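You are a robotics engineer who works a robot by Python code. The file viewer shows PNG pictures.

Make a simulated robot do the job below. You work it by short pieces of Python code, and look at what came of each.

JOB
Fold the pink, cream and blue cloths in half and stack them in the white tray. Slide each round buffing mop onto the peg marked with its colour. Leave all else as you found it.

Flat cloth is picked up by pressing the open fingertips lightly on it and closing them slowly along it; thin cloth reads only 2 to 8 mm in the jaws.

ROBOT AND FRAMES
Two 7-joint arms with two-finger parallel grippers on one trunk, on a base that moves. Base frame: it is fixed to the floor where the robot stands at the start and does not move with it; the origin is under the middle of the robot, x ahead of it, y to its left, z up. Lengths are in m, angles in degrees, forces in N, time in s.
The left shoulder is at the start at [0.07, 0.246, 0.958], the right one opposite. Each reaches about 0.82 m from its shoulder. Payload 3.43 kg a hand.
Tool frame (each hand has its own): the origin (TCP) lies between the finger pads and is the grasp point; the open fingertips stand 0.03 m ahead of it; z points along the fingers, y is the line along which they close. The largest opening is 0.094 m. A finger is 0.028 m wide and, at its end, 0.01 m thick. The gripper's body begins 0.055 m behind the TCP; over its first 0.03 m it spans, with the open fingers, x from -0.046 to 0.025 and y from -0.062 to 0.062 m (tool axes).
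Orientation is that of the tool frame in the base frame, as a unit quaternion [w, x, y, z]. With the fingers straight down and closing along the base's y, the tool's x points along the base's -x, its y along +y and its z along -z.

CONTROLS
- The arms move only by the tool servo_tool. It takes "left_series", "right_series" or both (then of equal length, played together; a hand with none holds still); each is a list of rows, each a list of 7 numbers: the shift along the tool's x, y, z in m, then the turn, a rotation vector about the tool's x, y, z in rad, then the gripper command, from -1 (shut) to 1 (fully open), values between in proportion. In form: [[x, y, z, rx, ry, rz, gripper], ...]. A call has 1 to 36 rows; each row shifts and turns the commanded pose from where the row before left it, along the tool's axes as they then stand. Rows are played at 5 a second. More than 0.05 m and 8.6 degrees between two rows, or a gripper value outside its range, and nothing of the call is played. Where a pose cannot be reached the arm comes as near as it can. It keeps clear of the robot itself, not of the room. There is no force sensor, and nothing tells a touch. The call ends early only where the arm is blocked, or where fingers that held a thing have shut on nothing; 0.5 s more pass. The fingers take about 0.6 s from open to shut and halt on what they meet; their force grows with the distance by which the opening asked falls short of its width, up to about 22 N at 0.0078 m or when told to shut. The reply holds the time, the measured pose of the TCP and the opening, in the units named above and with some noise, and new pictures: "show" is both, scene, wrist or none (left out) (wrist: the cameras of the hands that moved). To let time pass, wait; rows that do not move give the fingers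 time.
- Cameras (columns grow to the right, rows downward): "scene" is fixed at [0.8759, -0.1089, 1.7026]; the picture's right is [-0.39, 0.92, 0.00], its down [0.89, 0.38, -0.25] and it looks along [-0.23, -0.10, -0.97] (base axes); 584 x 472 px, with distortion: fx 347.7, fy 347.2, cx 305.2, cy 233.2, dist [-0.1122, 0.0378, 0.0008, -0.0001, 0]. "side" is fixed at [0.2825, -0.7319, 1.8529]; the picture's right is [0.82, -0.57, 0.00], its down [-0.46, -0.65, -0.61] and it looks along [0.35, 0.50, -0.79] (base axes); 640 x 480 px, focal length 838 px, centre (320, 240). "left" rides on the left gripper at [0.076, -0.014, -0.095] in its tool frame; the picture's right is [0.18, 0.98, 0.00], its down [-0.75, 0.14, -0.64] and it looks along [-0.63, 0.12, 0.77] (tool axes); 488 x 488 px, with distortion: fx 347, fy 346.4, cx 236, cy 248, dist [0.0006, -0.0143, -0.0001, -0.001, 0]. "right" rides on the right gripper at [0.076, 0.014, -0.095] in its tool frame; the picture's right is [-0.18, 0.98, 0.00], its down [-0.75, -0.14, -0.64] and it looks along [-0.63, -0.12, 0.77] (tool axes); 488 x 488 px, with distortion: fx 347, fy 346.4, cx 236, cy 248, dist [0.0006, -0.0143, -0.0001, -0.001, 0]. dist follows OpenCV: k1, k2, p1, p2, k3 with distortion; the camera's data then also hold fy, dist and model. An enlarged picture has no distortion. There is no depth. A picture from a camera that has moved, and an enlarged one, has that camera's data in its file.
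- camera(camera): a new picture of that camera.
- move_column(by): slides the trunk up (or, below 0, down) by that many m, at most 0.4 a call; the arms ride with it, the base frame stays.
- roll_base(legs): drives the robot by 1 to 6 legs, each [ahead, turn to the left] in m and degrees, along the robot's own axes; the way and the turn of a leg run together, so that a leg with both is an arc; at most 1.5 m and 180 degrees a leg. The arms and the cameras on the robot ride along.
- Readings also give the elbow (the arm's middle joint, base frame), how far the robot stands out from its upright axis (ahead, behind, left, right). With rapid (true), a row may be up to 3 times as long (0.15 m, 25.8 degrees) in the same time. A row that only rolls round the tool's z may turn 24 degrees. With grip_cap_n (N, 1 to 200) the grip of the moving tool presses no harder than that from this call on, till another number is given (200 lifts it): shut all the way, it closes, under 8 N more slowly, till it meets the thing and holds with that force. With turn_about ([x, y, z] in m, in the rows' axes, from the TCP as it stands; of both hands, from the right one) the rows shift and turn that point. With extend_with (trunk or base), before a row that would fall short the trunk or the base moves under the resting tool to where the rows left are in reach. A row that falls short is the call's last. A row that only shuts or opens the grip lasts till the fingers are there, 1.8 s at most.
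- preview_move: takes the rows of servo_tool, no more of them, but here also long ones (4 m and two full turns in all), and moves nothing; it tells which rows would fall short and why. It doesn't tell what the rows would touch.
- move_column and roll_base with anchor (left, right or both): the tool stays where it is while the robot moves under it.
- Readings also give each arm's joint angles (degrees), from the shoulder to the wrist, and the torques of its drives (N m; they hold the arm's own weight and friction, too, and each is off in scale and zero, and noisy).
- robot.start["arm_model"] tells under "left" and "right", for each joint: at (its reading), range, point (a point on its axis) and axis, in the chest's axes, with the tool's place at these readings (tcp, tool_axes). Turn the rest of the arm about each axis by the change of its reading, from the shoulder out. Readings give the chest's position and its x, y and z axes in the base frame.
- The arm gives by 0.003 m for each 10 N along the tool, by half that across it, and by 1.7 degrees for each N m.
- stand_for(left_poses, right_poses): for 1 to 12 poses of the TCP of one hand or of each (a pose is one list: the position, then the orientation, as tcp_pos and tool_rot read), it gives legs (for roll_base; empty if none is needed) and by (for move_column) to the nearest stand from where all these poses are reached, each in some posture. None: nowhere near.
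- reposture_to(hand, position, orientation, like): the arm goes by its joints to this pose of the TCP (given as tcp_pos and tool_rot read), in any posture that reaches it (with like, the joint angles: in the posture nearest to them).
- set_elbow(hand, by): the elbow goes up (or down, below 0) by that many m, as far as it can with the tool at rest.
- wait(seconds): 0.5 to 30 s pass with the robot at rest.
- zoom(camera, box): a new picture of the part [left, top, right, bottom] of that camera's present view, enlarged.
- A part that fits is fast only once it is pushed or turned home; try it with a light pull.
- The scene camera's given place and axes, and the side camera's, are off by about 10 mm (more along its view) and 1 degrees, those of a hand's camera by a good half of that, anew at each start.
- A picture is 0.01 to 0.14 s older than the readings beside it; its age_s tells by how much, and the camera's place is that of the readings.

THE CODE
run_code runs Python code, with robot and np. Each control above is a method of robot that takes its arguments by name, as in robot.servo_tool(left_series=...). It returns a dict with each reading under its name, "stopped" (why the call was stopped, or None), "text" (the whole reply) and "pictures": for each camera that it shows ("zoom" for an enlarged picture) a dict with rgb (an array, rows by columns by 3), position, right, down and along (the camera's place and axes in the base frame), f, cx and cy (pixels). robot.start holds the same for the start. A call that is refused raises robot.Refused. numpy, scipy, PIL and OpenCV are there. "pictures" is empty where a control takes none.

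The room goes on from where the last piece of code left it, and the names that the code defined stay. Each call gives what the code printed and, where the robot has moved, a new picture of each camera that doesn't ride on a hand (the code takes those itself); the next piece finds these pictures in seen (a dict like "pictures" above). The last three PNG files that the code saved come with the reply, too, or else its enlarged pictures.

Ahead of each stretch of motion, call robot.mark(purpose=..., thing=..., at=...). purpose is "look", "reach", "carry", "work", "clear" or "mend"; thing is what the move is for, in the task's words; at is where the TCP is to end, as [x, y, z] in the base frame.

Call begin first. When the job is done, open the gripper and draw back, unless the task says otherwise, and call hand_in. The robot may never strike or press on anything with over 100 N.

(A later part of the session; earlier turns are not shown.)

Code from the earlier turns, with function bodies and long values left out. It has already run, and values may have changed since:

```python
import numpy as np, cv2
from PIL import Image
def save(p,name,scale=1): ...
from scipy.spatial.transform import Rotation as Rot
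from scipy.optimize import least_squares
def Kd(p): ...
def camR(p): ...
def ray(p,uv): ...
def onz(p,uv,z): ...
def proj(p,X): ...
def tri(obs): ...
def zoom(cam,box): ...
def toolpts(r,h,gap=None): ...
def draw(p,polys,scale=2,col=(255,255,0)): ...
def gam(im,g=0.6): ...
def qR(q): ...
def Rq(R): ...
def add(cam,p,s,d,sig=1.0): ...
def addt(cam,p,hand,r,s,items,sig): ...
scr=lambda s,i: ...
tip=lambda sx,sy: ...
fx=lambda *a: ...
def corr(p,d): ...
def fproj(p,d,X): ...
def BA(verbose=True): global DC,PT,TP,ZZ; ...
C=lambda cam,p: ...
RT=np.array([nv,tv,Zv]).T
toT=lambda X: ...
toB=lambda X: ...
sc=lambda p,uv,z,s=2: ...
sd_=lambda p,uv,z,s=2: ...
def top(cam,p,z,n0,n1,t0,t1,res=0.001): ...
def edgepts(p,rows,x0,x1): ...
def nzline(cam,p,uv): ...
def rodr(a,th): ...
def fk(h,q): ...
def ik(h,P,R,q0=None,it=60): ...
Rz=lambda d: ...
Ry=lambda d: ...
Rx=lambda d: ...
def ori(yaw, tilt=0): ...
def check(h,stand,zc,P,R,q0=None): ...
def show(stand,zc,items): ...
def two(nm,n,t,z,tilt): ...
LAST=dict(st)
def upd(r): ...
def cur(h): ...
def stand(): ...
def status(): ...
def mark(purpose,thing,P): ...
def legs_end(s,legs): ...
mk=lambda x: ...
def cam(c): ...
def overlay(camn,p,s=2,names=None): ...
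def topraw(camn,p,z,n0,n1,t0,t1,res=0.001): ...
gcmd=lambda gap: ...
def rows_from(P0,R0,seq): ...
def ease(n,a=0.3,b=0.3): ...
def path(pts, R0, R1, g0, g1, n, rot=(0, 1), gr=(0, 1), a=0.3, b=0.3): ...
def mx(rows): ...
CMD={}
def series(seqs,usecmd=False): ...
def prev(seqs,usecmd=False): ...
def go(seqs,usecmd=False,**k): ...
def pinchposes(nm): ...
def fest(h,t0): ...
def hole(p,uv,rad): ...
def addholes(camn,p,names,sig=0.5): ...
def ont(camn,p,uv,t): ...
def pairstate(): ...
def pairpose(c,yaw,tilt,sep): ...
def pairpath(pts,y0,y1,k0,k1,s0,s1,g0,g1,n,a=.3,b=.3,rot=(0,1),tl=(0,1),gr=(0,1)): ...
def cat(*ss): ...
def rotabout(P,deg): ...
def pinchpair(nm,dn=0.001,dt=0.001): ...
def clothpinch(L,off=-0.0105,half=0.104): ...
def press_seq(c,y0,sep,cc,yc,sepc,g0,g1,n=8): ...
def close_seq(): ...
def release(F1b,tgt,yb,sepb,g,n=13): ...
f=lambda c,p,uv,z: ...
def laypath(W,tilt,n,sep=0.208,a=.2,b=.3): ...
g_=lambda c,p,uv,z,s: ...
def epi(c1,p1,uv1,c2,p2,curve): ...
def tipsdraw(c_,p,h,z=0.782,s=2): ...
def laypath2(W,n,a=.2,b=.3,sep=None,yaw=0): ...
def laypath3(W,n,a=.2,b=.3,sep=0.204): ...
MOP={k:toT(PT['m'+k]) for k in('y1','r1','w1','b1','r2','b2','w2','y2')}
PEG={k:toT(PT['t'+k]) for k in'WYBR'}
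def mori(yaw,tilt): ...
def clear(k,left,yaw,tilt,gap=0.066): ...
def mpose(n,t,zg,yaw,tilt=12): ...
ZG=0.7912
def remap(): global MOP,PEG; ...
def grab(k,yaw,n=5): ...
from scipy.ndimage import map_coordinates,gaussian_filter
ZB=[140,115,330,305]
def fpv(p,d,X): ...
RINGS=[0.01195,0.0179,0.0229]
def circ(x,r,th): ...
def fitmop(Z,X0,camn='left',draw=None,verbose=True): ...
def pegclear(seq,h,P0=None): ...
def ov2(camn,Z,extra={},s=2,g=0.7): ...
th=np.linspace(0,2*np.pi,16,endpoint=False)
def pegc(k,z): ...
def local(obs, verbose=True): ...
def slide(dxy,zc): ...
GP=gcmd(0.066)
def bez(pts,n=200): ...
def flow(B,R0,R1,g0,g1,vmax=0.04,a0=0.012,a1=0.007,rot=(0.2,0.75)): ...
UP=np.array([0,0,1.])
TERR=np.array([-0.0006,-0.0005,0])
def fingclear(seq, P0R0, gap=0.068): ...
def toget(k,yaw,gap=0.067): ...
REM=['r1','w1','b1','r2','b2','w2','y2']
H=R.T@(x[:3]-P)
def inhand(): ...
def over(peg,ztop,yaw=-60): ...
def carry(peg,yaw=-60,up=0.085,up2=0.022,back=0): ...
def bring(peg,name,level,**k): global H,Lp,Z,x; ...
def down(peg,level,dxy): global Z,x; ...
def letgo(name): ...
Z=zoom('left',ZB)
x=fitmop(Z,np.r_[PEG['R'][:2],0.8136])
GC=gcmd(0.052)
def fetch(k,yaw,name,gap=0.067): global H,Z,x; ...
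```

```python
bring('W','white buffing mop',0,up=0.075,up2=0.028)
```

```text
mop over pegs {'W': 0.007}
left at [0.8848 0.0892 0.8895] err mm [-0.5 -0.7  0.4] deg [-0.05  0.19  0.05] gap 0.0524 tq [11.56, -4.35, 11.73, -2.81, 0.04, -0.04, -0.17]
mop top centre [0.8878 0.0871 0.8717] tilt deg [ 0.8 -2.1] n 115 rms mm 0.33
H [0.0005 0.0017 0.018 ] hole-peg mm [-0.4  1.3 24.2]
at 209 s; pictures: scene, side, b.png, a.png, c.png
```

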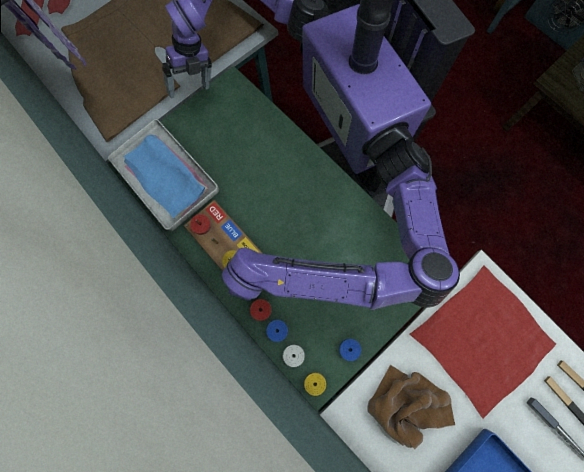

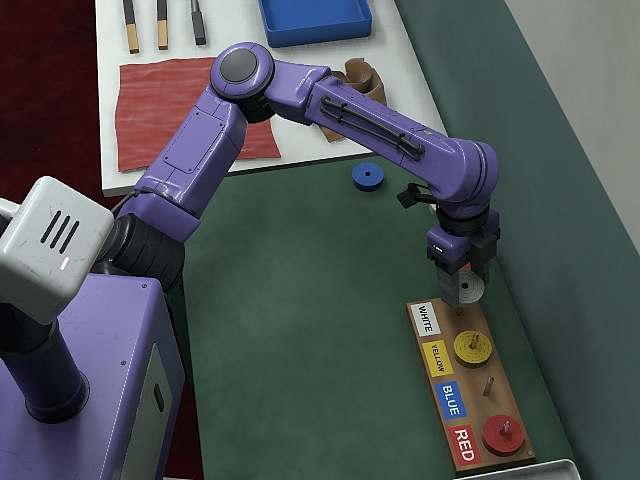

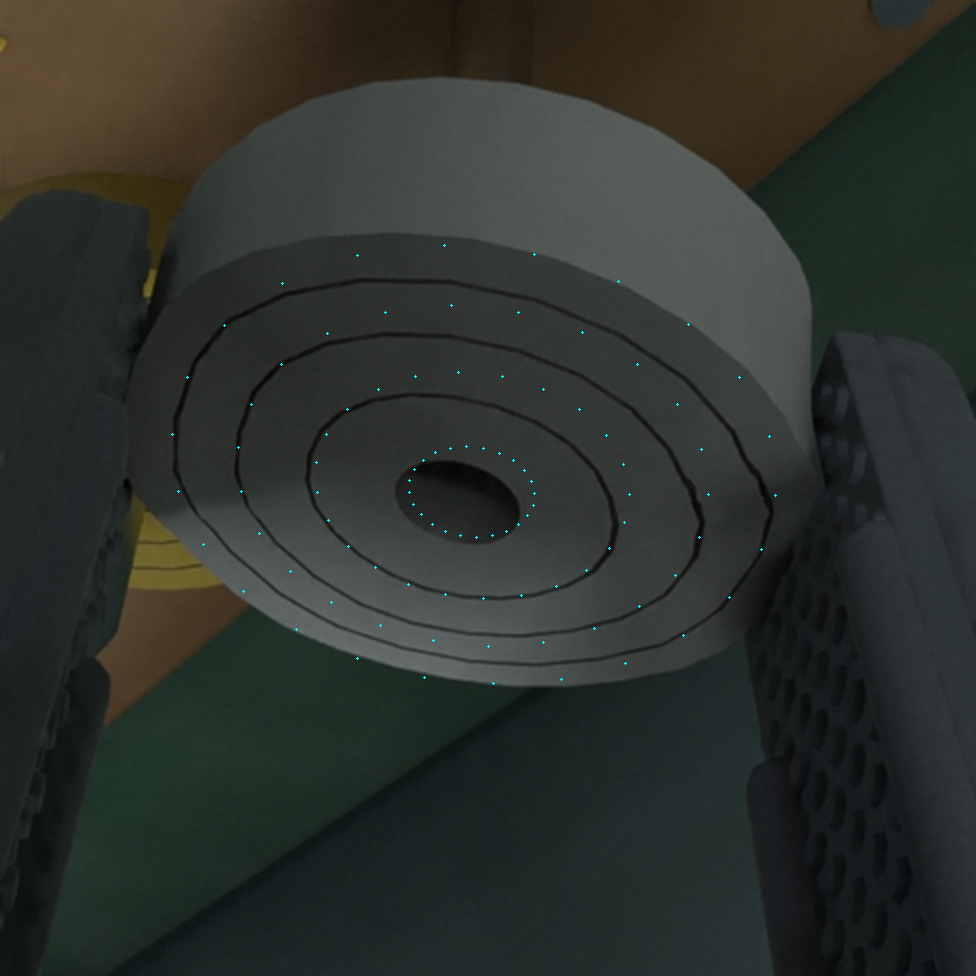

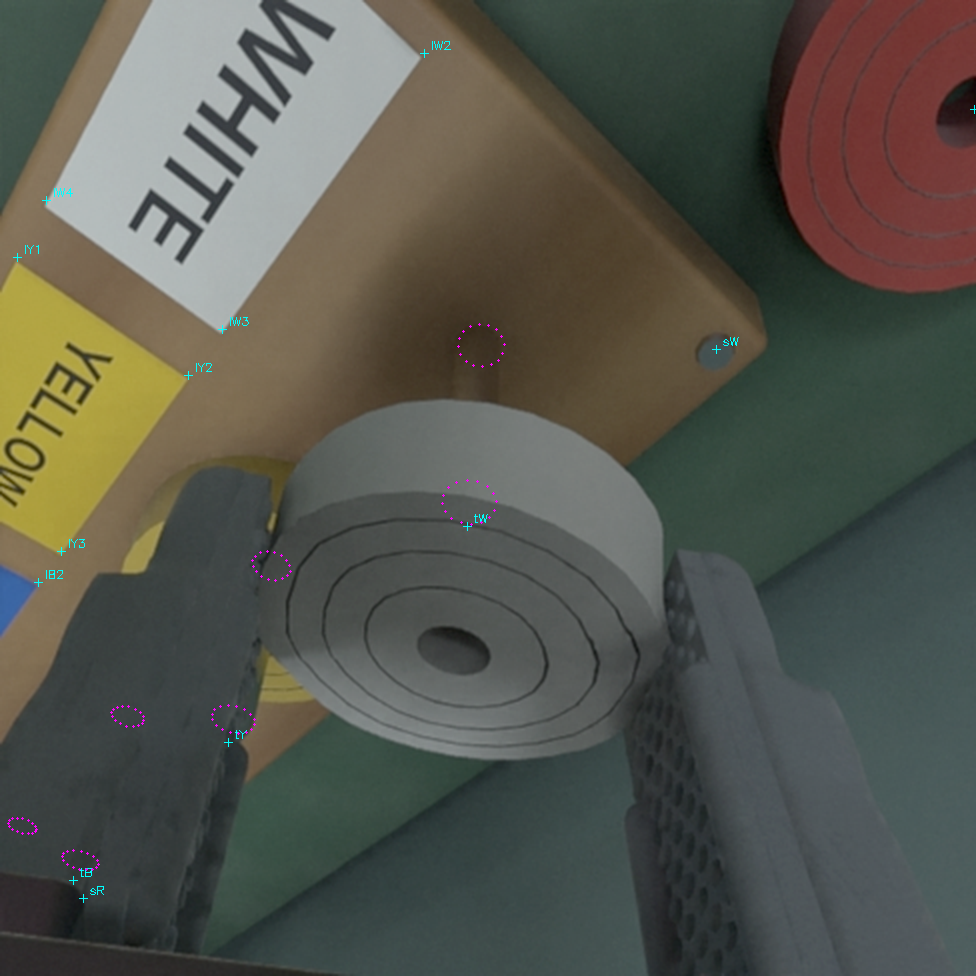

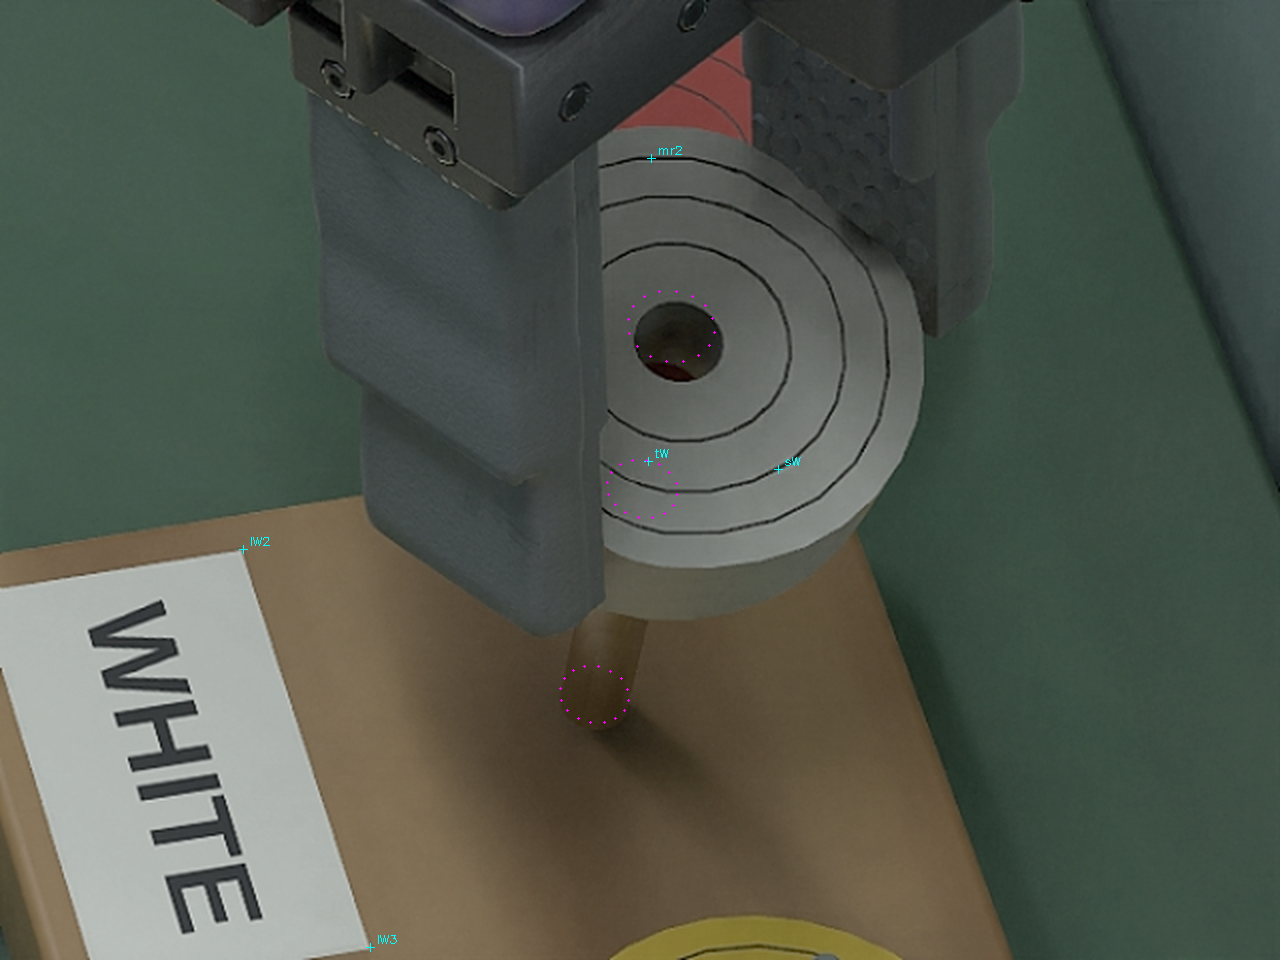

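```python
from scipy.optimize import differential_evolution
_fit0=fitmop
def fitmop(Z,X0,camn='left',draw=None,verbose=True):
    g=gaussian_filter(Z['rgb'].astype(float).max(2),0.7);th=np.linspace(0,2*np.pi,72,endpoint=False)
    lg=np.log(g+5);ridge=gaussian_filter(lg,3)-lg
    samp=lambda im,uv:map_coordinates(im,[uv[:,1]-.5,uv[:,0]-.5],order=1,mode='nearest')
    rb=gaussian_filter(np.clip(ridge,0,.15),2.0)
    sc=lambda x:-samp(rb,fpv(Z,DC[camn],np.concatenate([circ(x,r,th[::2]) for r in RINGS]))).mean()
    bnds=[(X0[0]-.005,X0[0]+.005),(X0[1]-.005,X0[1]+.005),(X0[2]-.005,X0[2]+.006),(-.3,.3),(-.3,.3)]
    x=min((differential_evolution(sc,bnds,popsize=14,maxiter=60,seed=s,polish=False,tol=1e-3) for s in(0,1)),key=lambda r:r.fun).x
    for w in(.0018,.0012,.001):
        obs=[]
        for r in RINGS:
            dr=np.linspace(-w,w,31);V=np.array([samp(ridge,fpv(Z,DC[camn],circ(x,r+d,th))) for d in dr])
            j=V.argmax(0);ok=(V.max(0)>0.04)&(j>0)&(j<30)
            for i in np.where(ok)[0]: obs.append((r,fpv(Z,DC[camn],circ(x,r+dr[j[i]],th[i:i+1]))[0]))
        q=C(camn,Z);o=toT(q['position']);rs=np.array([a[0] for a in obs])
        D=np.array([toT(q['along']+q['right']*(a[1][0]-Z['cx'])/Z['f']+q['down']*(a[1][1]-Z['cy'])/Z['f']) for a in obs])
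        def res(x):
            nn=Rot.from_rotvec([x[3],x[4],0]).as_matrix()[:,2];s=((x[:3]-o)@nn)/(D@nn);X=o+D*s[:,None]
            return (np.linalg.norm(X-x[:3],axis=1)-rs)*1e4
        s=least_squares(res,x,x_scale=[.001]*3+[.02]*2,loss='soft_l1',f_scale=3);x=s.x
    if verbose: print('mop top centre',x[:3].round(4),'tilt deg',np.degrees(x[3:]).round(1),'n',len(obs),'rms mm',(np.std(s.fun)/10).round(2))
    if draw:
        im=np.array(Image.fromarray(Z['rgb']).resize((Z['rgb'].shape[1]*2,Z['rgb'].shape[0]*2),Image.LANCZOS))
        for r in RINGS+[0.0048]:
            for u in fpv(Z,DC[camn],circ(x,r,th[::3]))*2: cv2.circle(im,(int(u[0]),int(u[1])),1,(0,255,255),-1)
        Image.fromarray(im).save(draw)
    return x
x=fitmop(Z,x[:3],draw='b.png')
def botc(x): return x[:3]-0.0157*Rot.from_rotvec([x[3],x[4],0]).as_matrix()[:,2]
print('top',(x[:3]-PEG['W'])*1000,'bottom',(botc(x)-PEG['W'])*1000)
def sideview(peg,x,name='c.png'):
    u=fproj(seen['side'],DC['side'],toB(x[:3]));Zs=zoom('side',[u[0]-40,u[1]-25,u[0]+40,u[1]+35]);ex={str(z):pegc(peg,z) for z in(0.7978,)}
    ex['hole']=circ(x,0.0048,th);ex['bot']=circ(np.r_[botc(x),x[3:]],0.0048,th);Image.fromarray(ov2('side',Zs,ex)).save(name);return Zs
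Zs=sideview('W',x)
```

```text
mop top centre [0.8878 0.0859 0.8718] tilt deg [ 9.8 -2. ] n 215 rms mm 0.32
top [-0.4193  0.1508 24.3424] bottom [0.1166 2.8195 8.8802]
at 209 s; pictures: b.png, c.png
```

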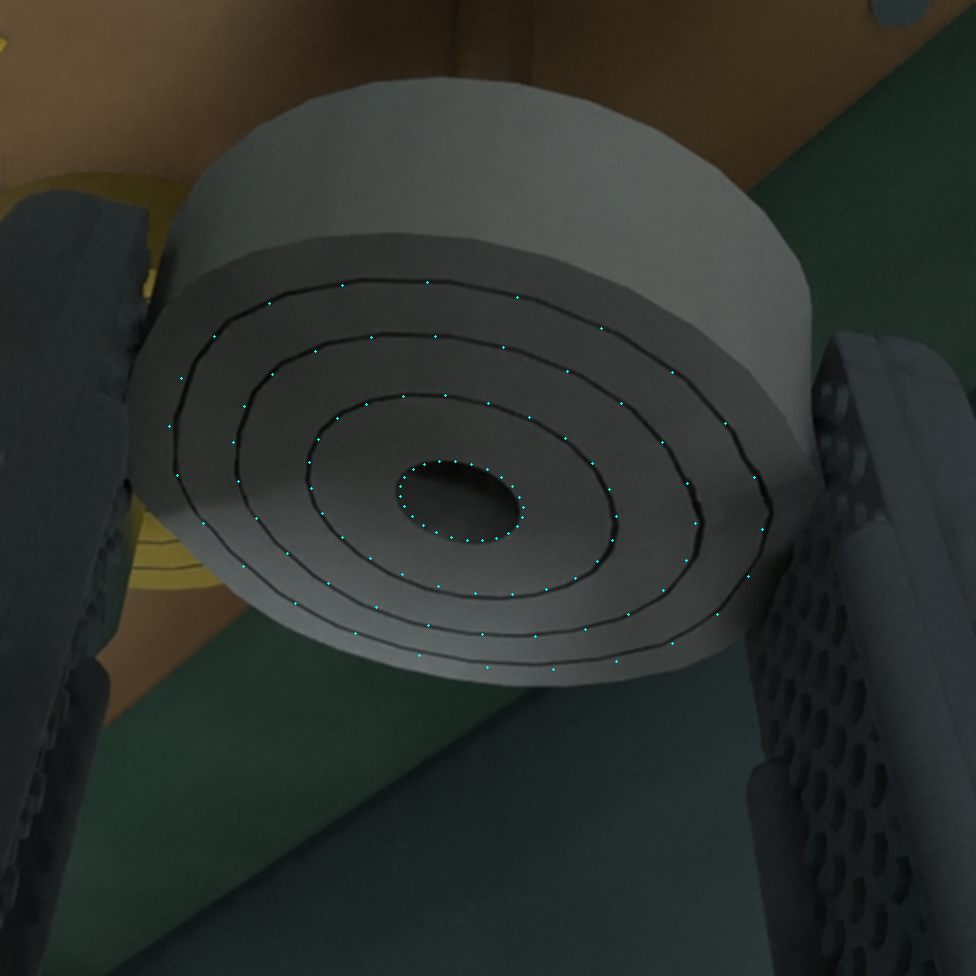

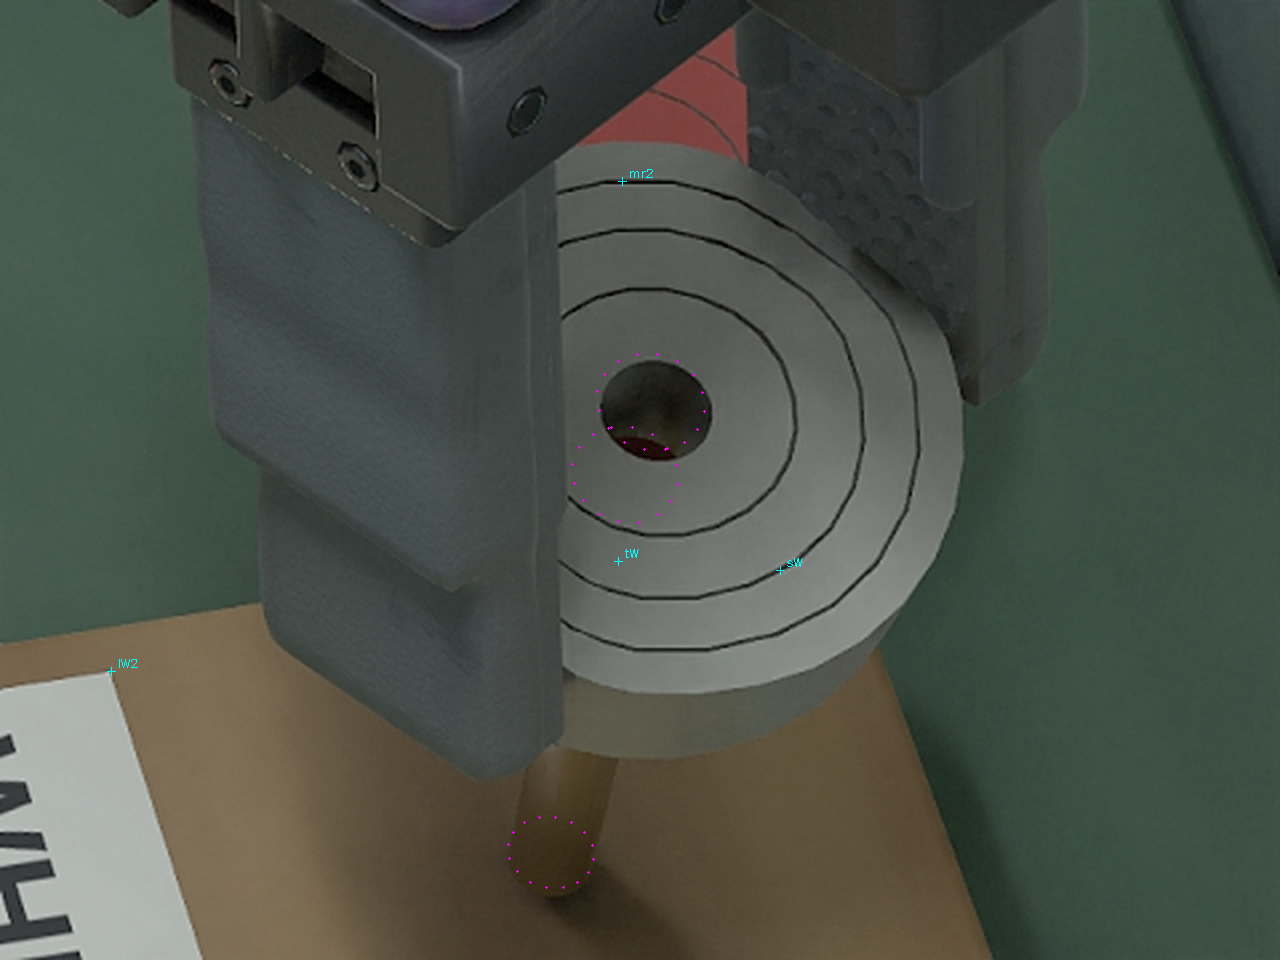

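```python
def plan_down(peg,level,dxy=(0,0),frac=1.0):
    Pc,Rc=CMD['left'];Pm,Rm=cur('left');c=(x[:3]+botc(x))/2   # middle of the hole
    rv=-np.r_[x[3:],0]*frac
    if np.linalg.norm(rv)<np.radians(2): rv*=0
    arm=Pm-c;tgt=np.r_[PEG[peg][:2]+np.array(dxy)/1000,0];zb=botc(x)[2]-PEG[peg][2]
    zend=0.8140-0.00785+0.0157*level
    Rf=Rot.from_rotvec(rv).as_matrix()
    low=min((Rf@arm+Rf@Rm@np.array([a,b,0.03]))[2] for a in(-.012,.012) for b in(-.04,.04))
    zend=max(zend,0.7978+0.001-low)
    z0=c[2];zs=[z0-zb*.35,z0-zb*.8,z0-zb-.004,z0-zb-.011];rest=zs[-1]-zend;m=max(2,int(np.ceil(rest/0.009)))
    w=np.r_[np.ones(m-1),0.45];zs+=list(zs[-1]-rest*np.cumsum(w)/w.sum());seq=[]
    for i,z in enumerate(zs):
        f=[.55,1][min(i,1)];Q=Rot.from_rotvec(rv*f).as_matrix();cc=c*(1-f)+tgt*f;cc[2]=z
        seq.append((cc+Q@arm+(Pc-Pm),Q@Rc,GC))
    print('turn',np.degrees(rv).round(1),'shift mm',((tgt-c)[:2]*1000).round(1),'stop above seat mm',round((zend+0.00785-0.8136-0.0157*level)*1000,1))
    return seq
def down(peg,level,dxy=(0,0),frac=1.0):
    global x,Z
    go({'left':plan_down(peg,level,dxy,frac)},True)
    Z=zoom('left',ZB);x=fitmop(Z,np.r_[PEG[peg][:2],0.8150+0.0157*level],draw='b.png');print('hole-peg mm',((x[:3]-PEG[peg])*1000).round(1))
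    u=fproj(seen['side'],DC['side'],toB(PEG[peg]));Zs=zoom('side',[u[0]-55,u[1]-30,u[0]+45,u[1]+45]);save(Zs,'c.png',1.5)
s=plan_down('W',0,frac=0.85);prev({'left':s},True);print(np.array([a[0] for a in s]).round(4))
```

```text
turn [-8.3  1.7 -0. ] shift mm [ 0.2 -1.5] stop above seat mm 4.2
{'left_series': (np.float64(0.0099), np.float64(4.7), 8)}
every row is in reach
[[0.8858 0.0911 0.8858]
 [0.8862 0.0921 0.8815]
 [0.8862 0.0921 0.8758]
 [0.8862 0.0921 0.8688]
 [0.8862 0.0921 0.8588]
 [0.8862 0.0921 0.8489]
 [0.8862 0.0921 0.839 ]
 [0.8862 0.0921 0.8345]]
at 209 s; pictures: scene, side
```

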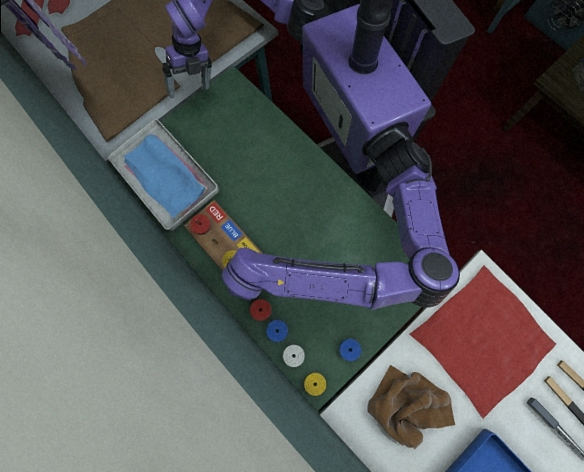

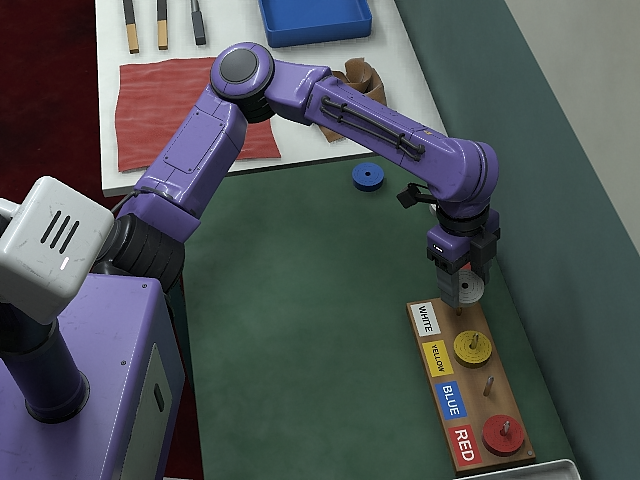

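```python
down('W',0,frac=0.85)
```

```text
turn [-8.3  1.7 -0. ] shift mm [ 0.2 -1.5] stop above seat mm 4.2
left at [0.8862 0.0914 0.8352] err mm [ 0.  -0.6  0.7] deg [-0.06 -0.16  0.12] gap 0.0524 tq [11.21, -3.8, 12.37, -2.22, 0.14, 0.03, -0.13]
mop top centre [0.889  0.0854 0.8178] tilt deg [3.1 0.8] n 201 rms mm 0.23
hole-peg mm [  0.7  -0.4 -29.7]
at 211 s; pictures: scene, side, b.png, c.png
```

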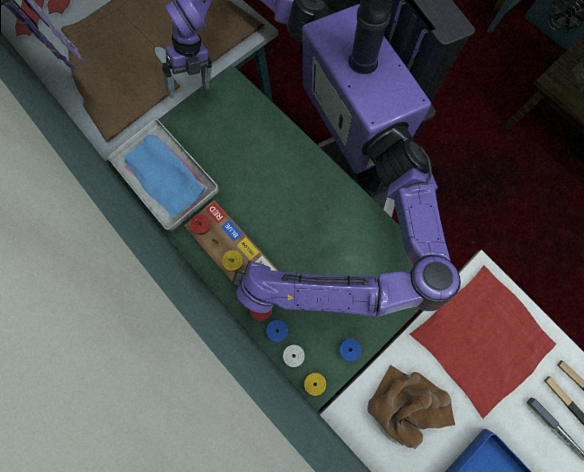

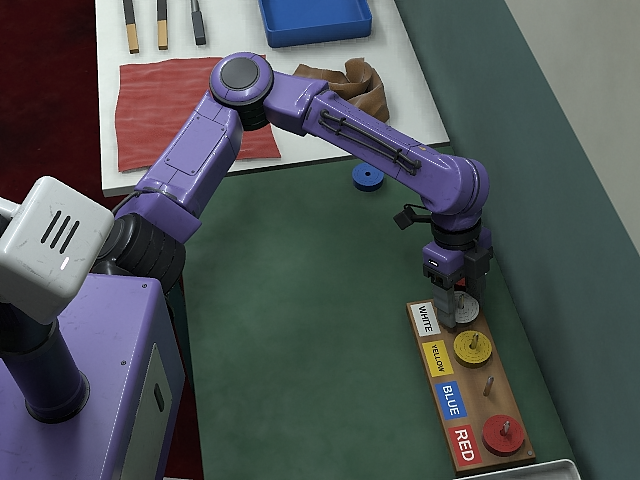

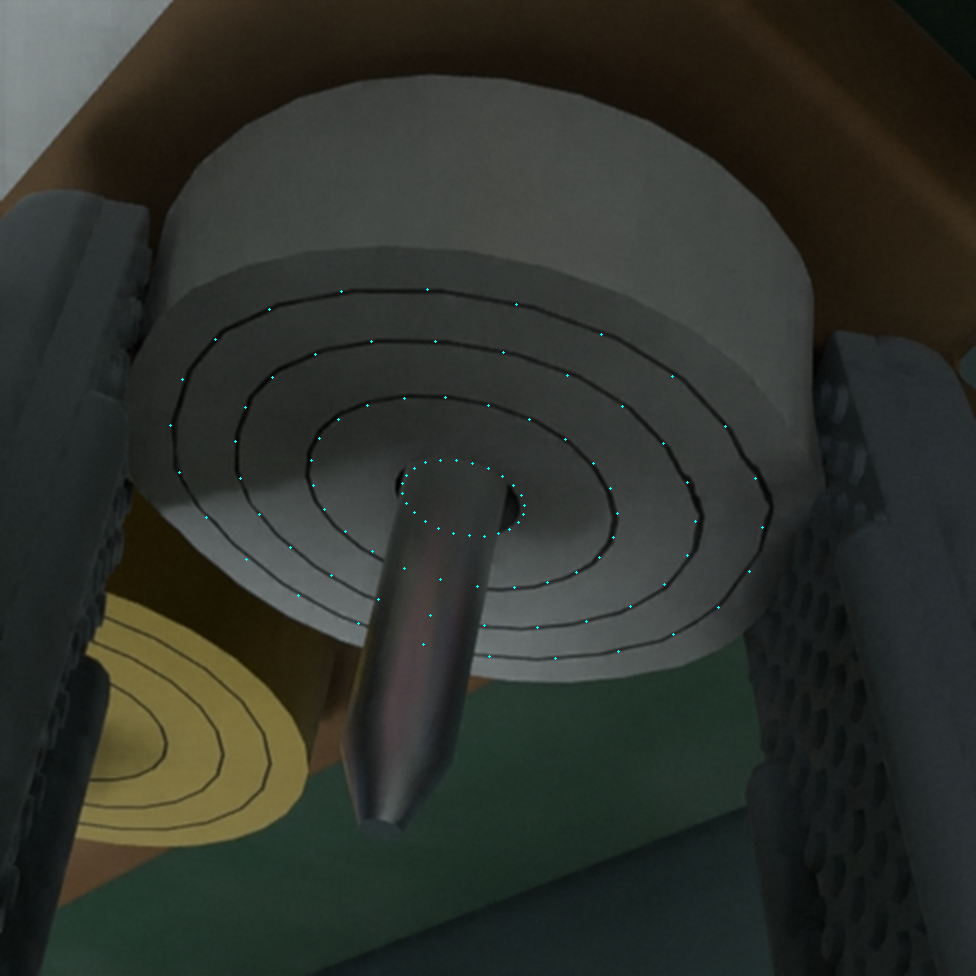

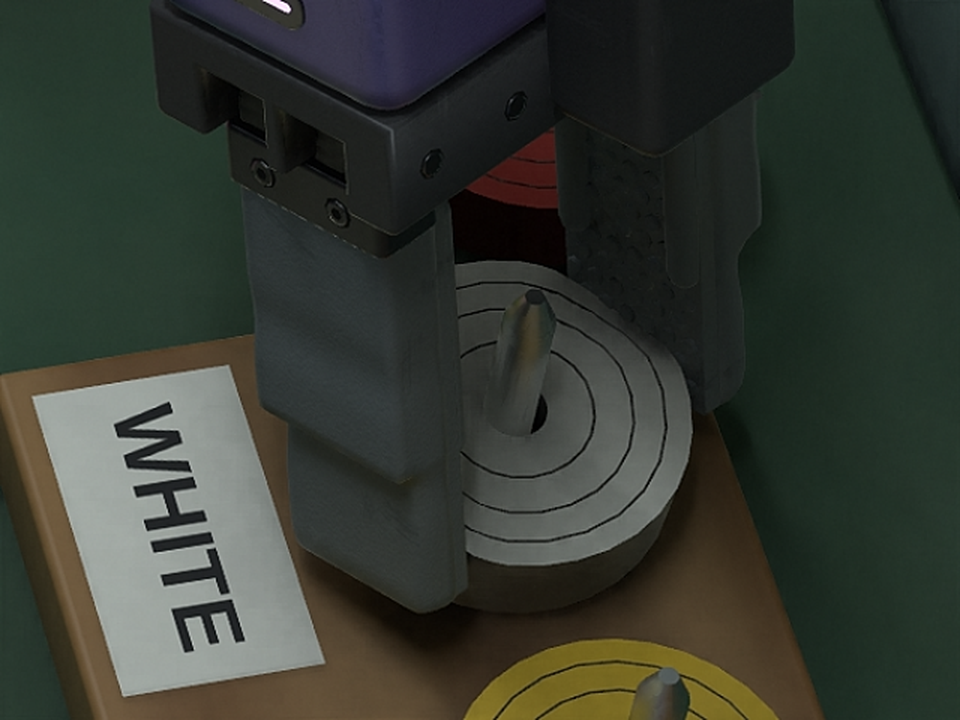

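```python
letgo('white buffing mop')
Z=zoom('left',ZB);x=fitmop(Z,np.r_[PEG['W'][:2],0.8136]);print((x[:3]-PEG['W'])*1000)
REM.remove('w1');print(clear('b1',REM,-60,12,0.067))
print(toT(LAST['left_elbow']),LAST['left_joint angles'])
AM=robot.start['arm_model']['left']
def fk(q):
    Cp=np.array(LAST['chest position']);Ca=np.array(LAST['chest axes']).T
    Rr=np.eye(3);t=np.zeros(3);pts=[];axs=[]
    for i in range(7):
        p=np.array(AM['point'][i]);a=np.array(AM['axis'][i]);a=a/np.linalg.norm(a)
        pts.append(Rr@p+t);axs.append(Rr@a);Q=Rot.from_rotvec(a*np.radians(q[i]-AM['at'][i])).as_matrix()
        t=Rr@(p-Q@p)+t;Rr=Rr@Q
    f=lambda X:toT(Cp+Ca@X)
    return f(Rr@np.array(AM['tcp'])+t),RT.T@Ca@Rr@np.array(AM['tool_axes']).T,np.array([f(p) for p in pts]),np.array([RT.T@Ca@a for a in axs])
def simarm(seq,q=None):
    q=np.array(LAST['left_joint angles'] if q is None else q,float);out=[]
    for P,R,g in seq:
        for _ in range(12):
            p,r,pts,ax=fk(q);J=np.r_[np.cross(ax,p-pts).T,ax.T*.2];e=np.r_[P-p,.2*Rot.from_matrix(R@r.T).as_rotvec()]
            q+=np.degrees(np.linalg.pinv(J)@e*.5)
        out.append(fk(q)[2][3])
    return q,np.array(out)
print(fk(LAST['left_joint angles'])[0],fk(LAST['left_joint angles'])[2][3])
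q0=LAST['left_joint angles']
for k,yw in(('r1',-75),('w1',-60),('b1',-60),('r2',-72),('b2',-60),('w2',-25),('y2',-5)):
    q,E=simarm(toget(k,yw));print(k,q.round(0),E[-1].round(3))
```

```text
left at [0.8861 0.0914 0.8352] err mm [-0.  -0.7  0.7] deg [-0.03 -0.05  0.1 ] gap 0.0662 tq [11.65, -4.69, 12.11, -2.6, 0.11, -0.06, -0.11]
mop top centre [0.8886 0.0845 0.8136] tilt deg [-0.1 -0. ] n 200 rms mm 0.12
[  0.3383  -1.3033 -33.9232]
[0.0495 0.2361 0.0245 0.1146]
[0.6189 0.3736 1.028 ] [131.3, 68.1, 50.6, 103.9, -42.2, -82.7, 8.5]
[0.8858 0.0916 0.8349] [0.6185 0.3739 1.028 ]
peg clearance {'W': 0.0284, 'Y': 0.0391, 'B': 0.1004, 'R': 0.1664}
r1 [ 147.  104.   47.  115.  -45. -121.    0.] [0.511 0.431 0.905]
peg clearance {'W': 0.0284, 'Y': 0.0391, 'B': 0.1004, 'R': 0.1664}
w1 [ 150.  107.   48.  106.  -48. -125.    5.] [0.506 0.43  0.891]
peg clearance {'W': 0.0284, 'Y': 0.0391, 'B': 0.1004, 'R': 0.1664}
b1 [ 155.  115.   52.  100.  -45. -142.    4.] [0.491 0.422 0.857]
peg clearance {'W': 0.0284, 'Y': 0.0391, 'B': 0.1004, 'R': 0.1664}
r2 [128.  70.  51.  95. -44. -91. -10.] [0.618 0.377 1.018]
peg clearance {'W': 0.0276, 'Y': 0.0391, 'B': 0.1004, 'R': 0.1664}
b2 [133.  77.  47.  93. -47. -95.  -4.] [0.591 0.4   1.   ]
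peg clearance {'W': 0.0265, 'Y': 0.0391, 'B': 0.1004, 'R': 0.1664}
w2 [140.  83.  42.  90. -55. -96.  25.] [0.569 0.414 0.984]
peg clearance {'W': 0.025, 'Y': 0.0391, 'B': 0.1004, 'R': 0.1664}
y2 [142.  86.  41.  81. -58. -99.  34.] [0.561 0.419 0.975]
at 212 s; pictures: scene, side, 351_zoom.png
```

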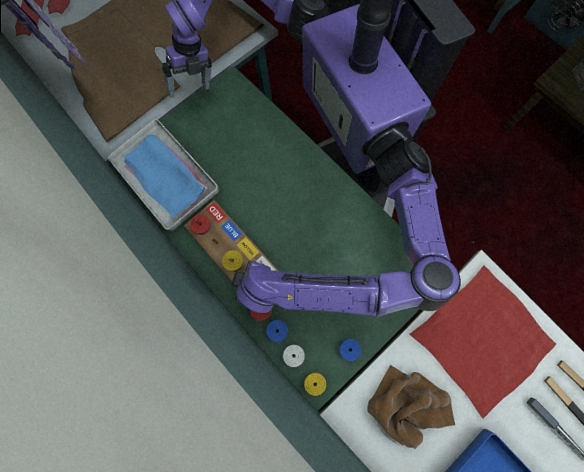

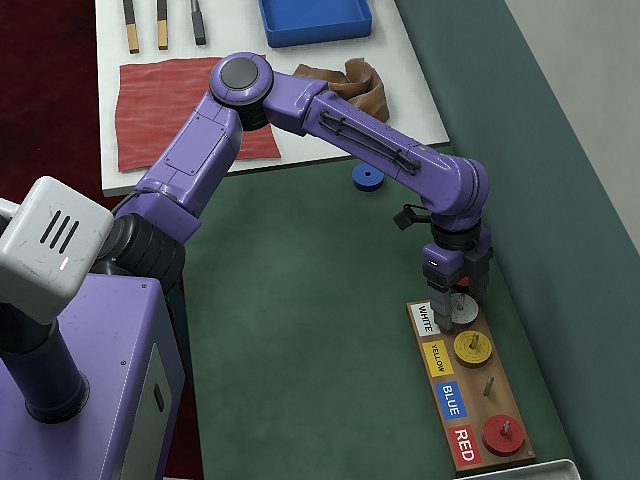

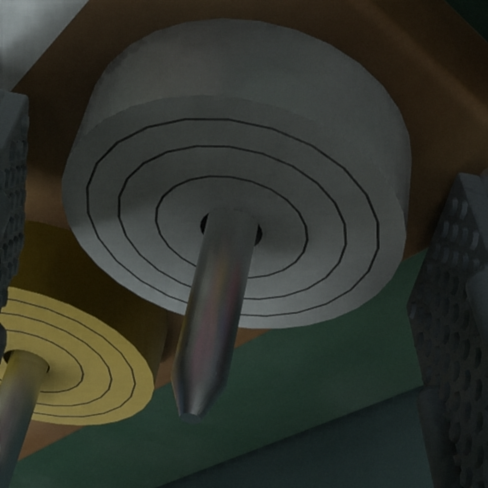

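```python
status()
import io,contextlib
def quiet(f,*a,**k):
    with contextlib.redirect_stdout(io.StringIO()): return f(*a,**k)
for yw in(-60,-50,-40,-30,-20):
    s=quiet(toget,'b1',yw);q,E=simarm(s);P,R=s[-1][:2]
    print(yw,q.round(0),'elbow',E[-1].round(3),'clear',clear('b1',REM,yw,12,0.067).round(3),'cam',(P+R@np.array([.076,-.014,-.095])).round(3))
ps=cam('scene');im=top('scene',ps,0.80,0.35,1.0,0.1,0.75,0.0008);save(im,'a.png',1)
```

```text
t 211.9 stand [  0.3074  -0.0641 -15.8776   0.9567]
left [0.8861 0.0914 0.8352] z-axis [ 0.079 -0.322 -0.943] yaw -58.3 gap 0.0662 [131.3, 68.1, 50.6, 103.9, -42.2, -82.7, 8.5] [11.65, -4.69, 12.11, -2.6, 0.11, -0.06, -0.11]
right [ 0.6592 -0.4198  0.9102] z-axis [ 0.341  0.    -0.94 ] yaw 80.7 gap 0.0927 [106.4, 73.6, 97.6, 127.6, -49.3, -109.5, -5.7] [7.51, -0.87, 7.56, -2.39, -0.22, 0.07, -0.04]
-60 [ 155.  115.   52.  100.  -45. -142.    4.] elbow [0.491 0.422 0.857] clear [0.049 0.236 0.024 0.115] cam [0.756 0.469 0.891]
-50 [ 155.  117.   53.  102.  -47. -141.   13.] elbow [0.488 0.421 0.851] clear [0.053 0.23  0.019 0.119] cam [0.743 0.457 0.891]
-40 [ 155.  118.   54.  104.  -50. -141.   23.] elbow [0.485 0.419 0.846] clear [0.059 0.226 0.016 0.124] cam [0.732 0.443 0.891]
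-30 [ 155.  119.   54.  105.  -52. -140.   33.] elbow [0.483 0.418 0.842] clear [0.065 0.223 0.013 0.13 ] cam [0.724 0.427 0.891]
-20 [ 155.  119.   54.  107.  -55. -140.   42.] elbow [0.481 0.417 0.84 ] clear [0.073 0.222 0.012 0.131] cam [0.719 0.411 0.891]
at 212 s; pictures: a.png
```

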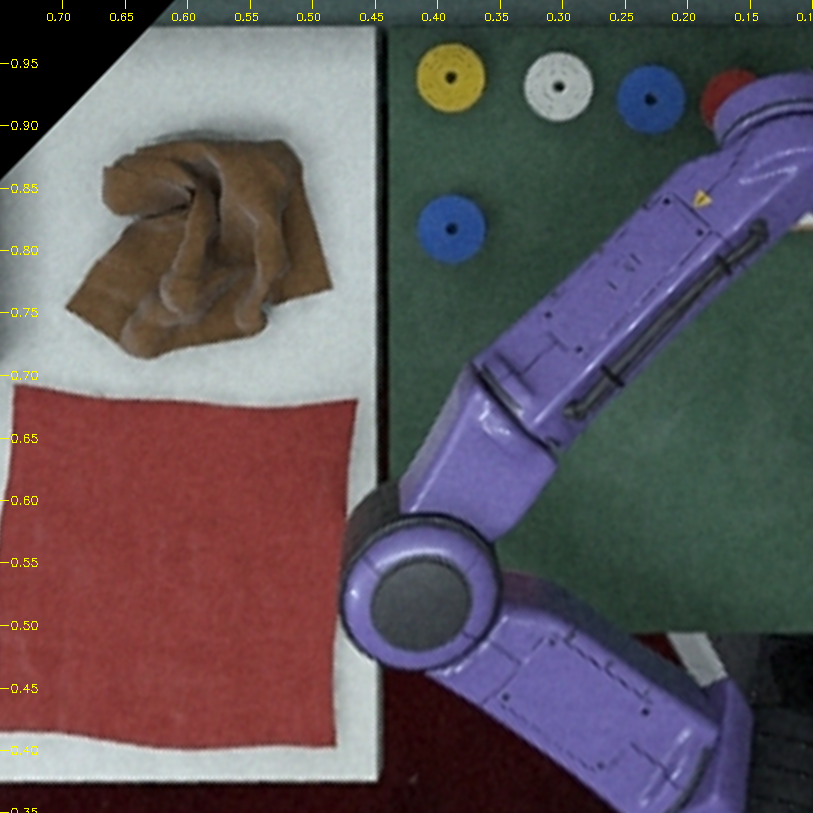

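```python
TILT=12
def toget(k,yaw,gap=0.067,tilt=12):
    P0,R0=CMD['left'];P,R=mpose(MOP[k][0],MOP[k][1],ZG-(0.0015 if abs(tilt)<4 else 0),yaw,tilt);P=P-TERR
    A=P0.copy();A[2]=max(0.862,P0[2]+0.015);D=P+UP*0.028
    B=np.r_[[P0],bez([A,A+UP*0.065,D+UP*0.085,D]),[P]]
    seq=flow(B,R0,R,GP,gcmd(gap))
    print('peg clearance',fingclear(seq,CMD['left']))
    return seq+[(P,R,GC)]
for yw,tl in((-60,12),(-60,0),(-60,-6),(-60,-12),(-80,0),(-90,12),(-90,0),(-40,-12),(-40,0)):
    s=quiet(toget,'b1',yw,0.067,tl);q,E=simarm(s);P,R=s[-1][:2];ax=fk(q)[3][3]
    print(yw,tl,q.round(0),'elbow',E[-1].round(3),'axis',ax.round(2),'clear',clear('b1',REM,yw,tl,0.067).round(3))
```

```text
-60 12 [ 155.  115.   52.  100.  -45. -142.    4.] elbow [0.491 0.422 0.857] axis [ 0.4  -0.38 -0.83] clear [0.049 0.236 0.024 0.115]
-60 0 [ 159.  110.   45.  100.  -43. -151.   15.] elbow [0.509 0.425 0.874] axis [ 0.33 -0.35 -0.88] clear [0.049 0.236 0.024 0.106]
-60 -6 [ 162.  108.   39.  101.  -40. -158.   22.] elbow [0.52  0.424 0.883] axis [ 0.29 -0.33 -0.9 ] clear [0.049 0.236 0.024 0.095]
-60 -12 [ 167.  105.   32.  100.  -34. -167.   32.] elbow [0.53  0.423 0.891] axis [ 0.25 -0.31 -0.92] clear [0.049 0.236 0.024 0.085]
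-80 0 [ 158.  110.   45.  100.  -43. -150.   -6.] elbow [0.508 0.425 0.876] axis [ 0.32 -0.34 -0.88] clear [0.048 0.25  0.037 0.105]
-90 12 [ 154.  110.   49.   94.  -37. -145.  -24.] elbow [0.504 0.427 0.88 ] axis [ 0.34 -0.32 -0.88] clear [0.05  0.255 0.045 0.104]
-90 0 [ 157.  110.   46.  100.  -44. -150.  -17.] elbow [0.508 0.426 0.877] axis [ 0.32 -0.34 -0.89] clear [0.05  0.254 0.045 0.104]
-40 -12 [ 170.  103.   27.   96.  -27. -170.   54.] elbow [0.537 0.423 0.9  ] axis [ 0.24 -0.28 -0.93] clear [0.059 0.226 0.016 0.073]
-40 0 [ 159.  110.   44.  100.  -43. -152.   35.] elbow [0.51  0.424 0.873] axis [ 0.33 -0.35 -0.87] clear [0.058 0.226 0.015 0.104]
at 212 s; pictures: none, as the robot has not moved
```

```python
sv=(list(LAST['chest position']),CMD['left'])
for dz in(0.05,0.07):
    LAST['chest position']=list(np.array(sv[0])+[0,0,dz]);CMD['left']=(sv[1][0]+UP*dz,sv[1][1])
    for k,yw in(('b1',-60),('r2',-72),('y2',-5)):
        s=quiet(toget,k,yw);q,E=simarm(s);print(dz,k,q.round(0),E[-1].round(3),fk(q)[3][3].round(2))
    P,R=mpose(PEG['R'][0],PEG['R'][1],0.825,-60);s=path([CMD['left'][0],P],CMD['left'][1],R,0,0,8);q,E=simarm(s);print('R',q.round(0),E[-1])
LAST['chest position'],CMD['left']=sv
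# elbow swivel alone
q=np.array(LAST['left_joint angles'],float);P,R=fk(q)[:2];e0=fk(q)[2][3][2]
while fk(q)[2][3][2]<e0+0.04:
    p,r,pts,ax=fk(q);J=np.r_[np.cross(ax,p-pts).T,ax.T*.2];nv=np.linalg.svd(J)[2][-1];nv*=np.sign(fk(q+nv)[2][3][2]-pts[3][2]);q=simarm([(P,R,0)],q+nv*1.5)[0]
print(q.round(0));q,E=simarm(quiet(toget,'b1',-60),q);print(q.round(0),E[-1])
```

```text
0.05 b1 [ 150.  118.   50.  100.  -55. -129.   -7.] [0.476 0.421 0.897] [ 0.29 -0.4  -0.87]
0.05 r2 [123.  70.  49.  95. -49. -83. -14.] [0.622 0.376 1.057] [-0.04  0.25 -0.97]
0.05 y2 [136.  87.  40.  81. -62. -89.  31.] [0.561 0.419 1.018] [-0.05  0.06 -1.  ]
R [120.  28.  55.  90. -44. -71.  25.] [0.7046 0.2001 1.1233]
0.07 b1 [ 149.  119.   49.  100.  -59. -124.  -11.] [0.471 0.42  0.914] [ 0.24 -0.4  -0.88]
0.07 r2 [121.  69.  48.  95. -51. -79. -15.] [0.625 0.375 1.073] [-0.08  0.27 -0.96]
0.07 y2 [134.  86.  39.  81. -63. -85.  29.] [0.562 0.418 1.036] [-0.1   0.08 -0.99]
R [118.  28.  54.  90. -47. -68.  25.] [0.7084 0.1982 1.1351]
[146.  61.  31. 104. -36. -74.   1.]
[ 172.  122.   45.  100.  -33. -167.   23.] [0.5133 0.4003 0.8197]
at 212 s; pictures: none, as the robot has not moved
```

```python
P0,R0=CMD['left'];Pm0=cur('left')[0];c0=np.array(LAST['chest position'])
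mark('clear','white buffing mop',P0+UP*0.07)
r=upd(robot.move_column(by=0.07));dz=np.array(LAST['chest position'])-c0;print(dz,cur('left')[0]-Pm0)
CMD['left']=(P0+toT(dz),R0)
def toget(k,yaw,gap=0.067,tilt=12):
    P0,R0=CMD['left'];P,R=mpose(MOP[k][0],MOP[k][1],ZG,yaw,tilt);P=P-TERR;D=P+UP*0.028
    if P0[2]>0.895: B=np.r_[bez([P0,P0*.6+P*.4+UP*(0.4*(P0[2]-P[2])+0.01),D+UP*0.075,D]),[P]]
    else:
        A=P0.copy();A[2]=max(0.862,P0[2]+0.015);B=np.r_[[P0],bez([A,A+UP*0.065,D+UP*0.085,D]),[P]]
    seq=flow(B,R0,R,GP,gcmd(gap))
    print('peg clearance',fingclear(seq,CMD['left']))
    return seq+[(P,R,GC)]
s=toget('b1',-60);print(np.array([a[0] for a in s]).round(3));q,E=simarm(s);print(q.round(0),E.round(3)[-4:]);prev({'left':s},True)
```

```text
[ 0.0002 -0.0001  0.0689] [0.0003 0.0003 0.0692]
peg clearance {'W': 0.0357, 'Y': 0.0526, 'B': 0.1068, 'R': 0.1703}
[[0.885 0.098 0.904]
 [0.881 0.115 0.905]
 [0.874 0.143 0.907]
 [0.866 0.18  0.908]
 [0.857 0.218 0.909]
 [0.848 0.255 0.908]
 [0.839 0.293 0.904]
 [0.83  0.33  0.897]
 [0.822 0.363 0.885]
 [0.817 0.386 0.867]
 [0.815 0.394 0.845]
 [0.815 0.394 0.828]
 [0.815 0.394 0.818]
 [0.815 0.394 0.814]
 [0.815 0.394 0.814]]
[ 143.  116.   52.  100.  -58. -120.  -13.] [[0.469 0.429 0.934]
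 [0.467 0.427 0.93 ]
 [0.467 0.427 0.929]
 [0.467 0.427 0.929]]
{'left_series': (np.float64(0.0387), np.float64(1.7), 15)}
every row is in reach
at 213 s; pictures: scene, side
```

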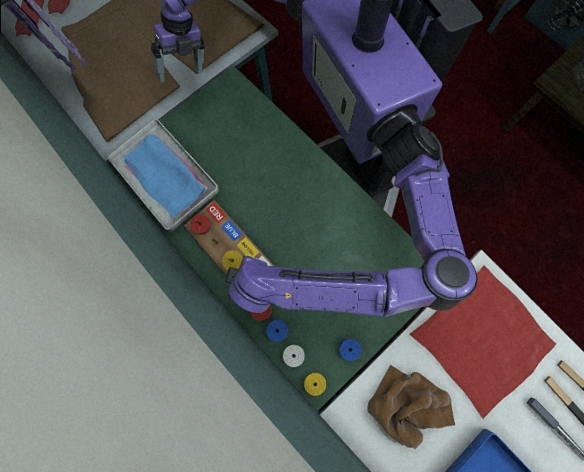

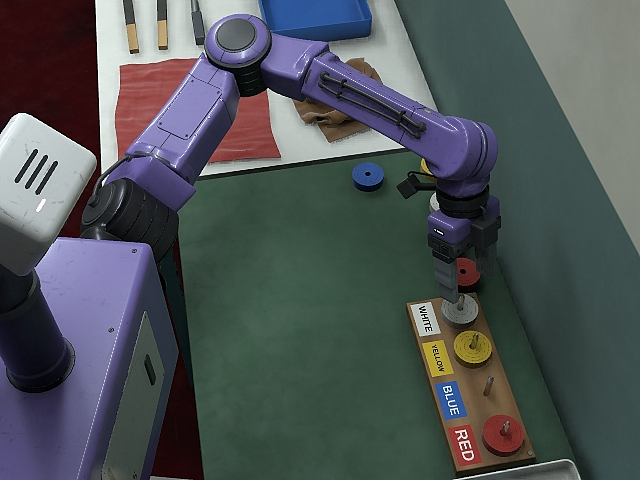

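```python
GC=gcmd(0.0522)
def fetch(k,yaw,name,gap=0.067):
    global H,x,Z
    m0=MOP[k].copy();MOP[k]=m0-mori(yaw,12)[:,1]*0.0013
    try: seq=toget(k,yaw,gap)
    finally: MOP[k]=m0
    seq[-2]=(seq[-2][0],seq[-2][1],gcmd(0.062))
    mark('reach',name,seq[-1][0]);go({'left':seq},True,grip_cap_n=3);print('elbow',toT(LAST['left_elbow']))
    Z=zoom('left',ZB);P,R=cur('left');x=fitmop(Z,MOP[k],draw='b.png');H=R.T@(x[:3]-P);print('H',H,'moved',x[:3]-MOP[k])
fetch('b1',-60,'blue buffing mop')
```

```text
peg clearance {'W': 0.0357, 'Y': 0.0526, 'B': 0.1068, 'R': 0.1703}
left at [0.8131 0.3931 0.8146] err mm [-0.5 -0.4  0.4] deg [ 0.04 -0.32  0.1 ] gap 0.051 tq [5.23, -9.53, 11.6, 0.83, 0.2, -0.07, -0.13]
elbow [0.4642 0.4263 0.928 ]
mop top centre [0.8176 0.386  0.8013] tilt deg [ 6.3 -2.4] n 144 rms mm 0.48
H [-0.0055  0.0002  0.0148] moved [ 0.001  -0.0035  0.0059]
at 218 s; pictures: scene, side, b.png
```

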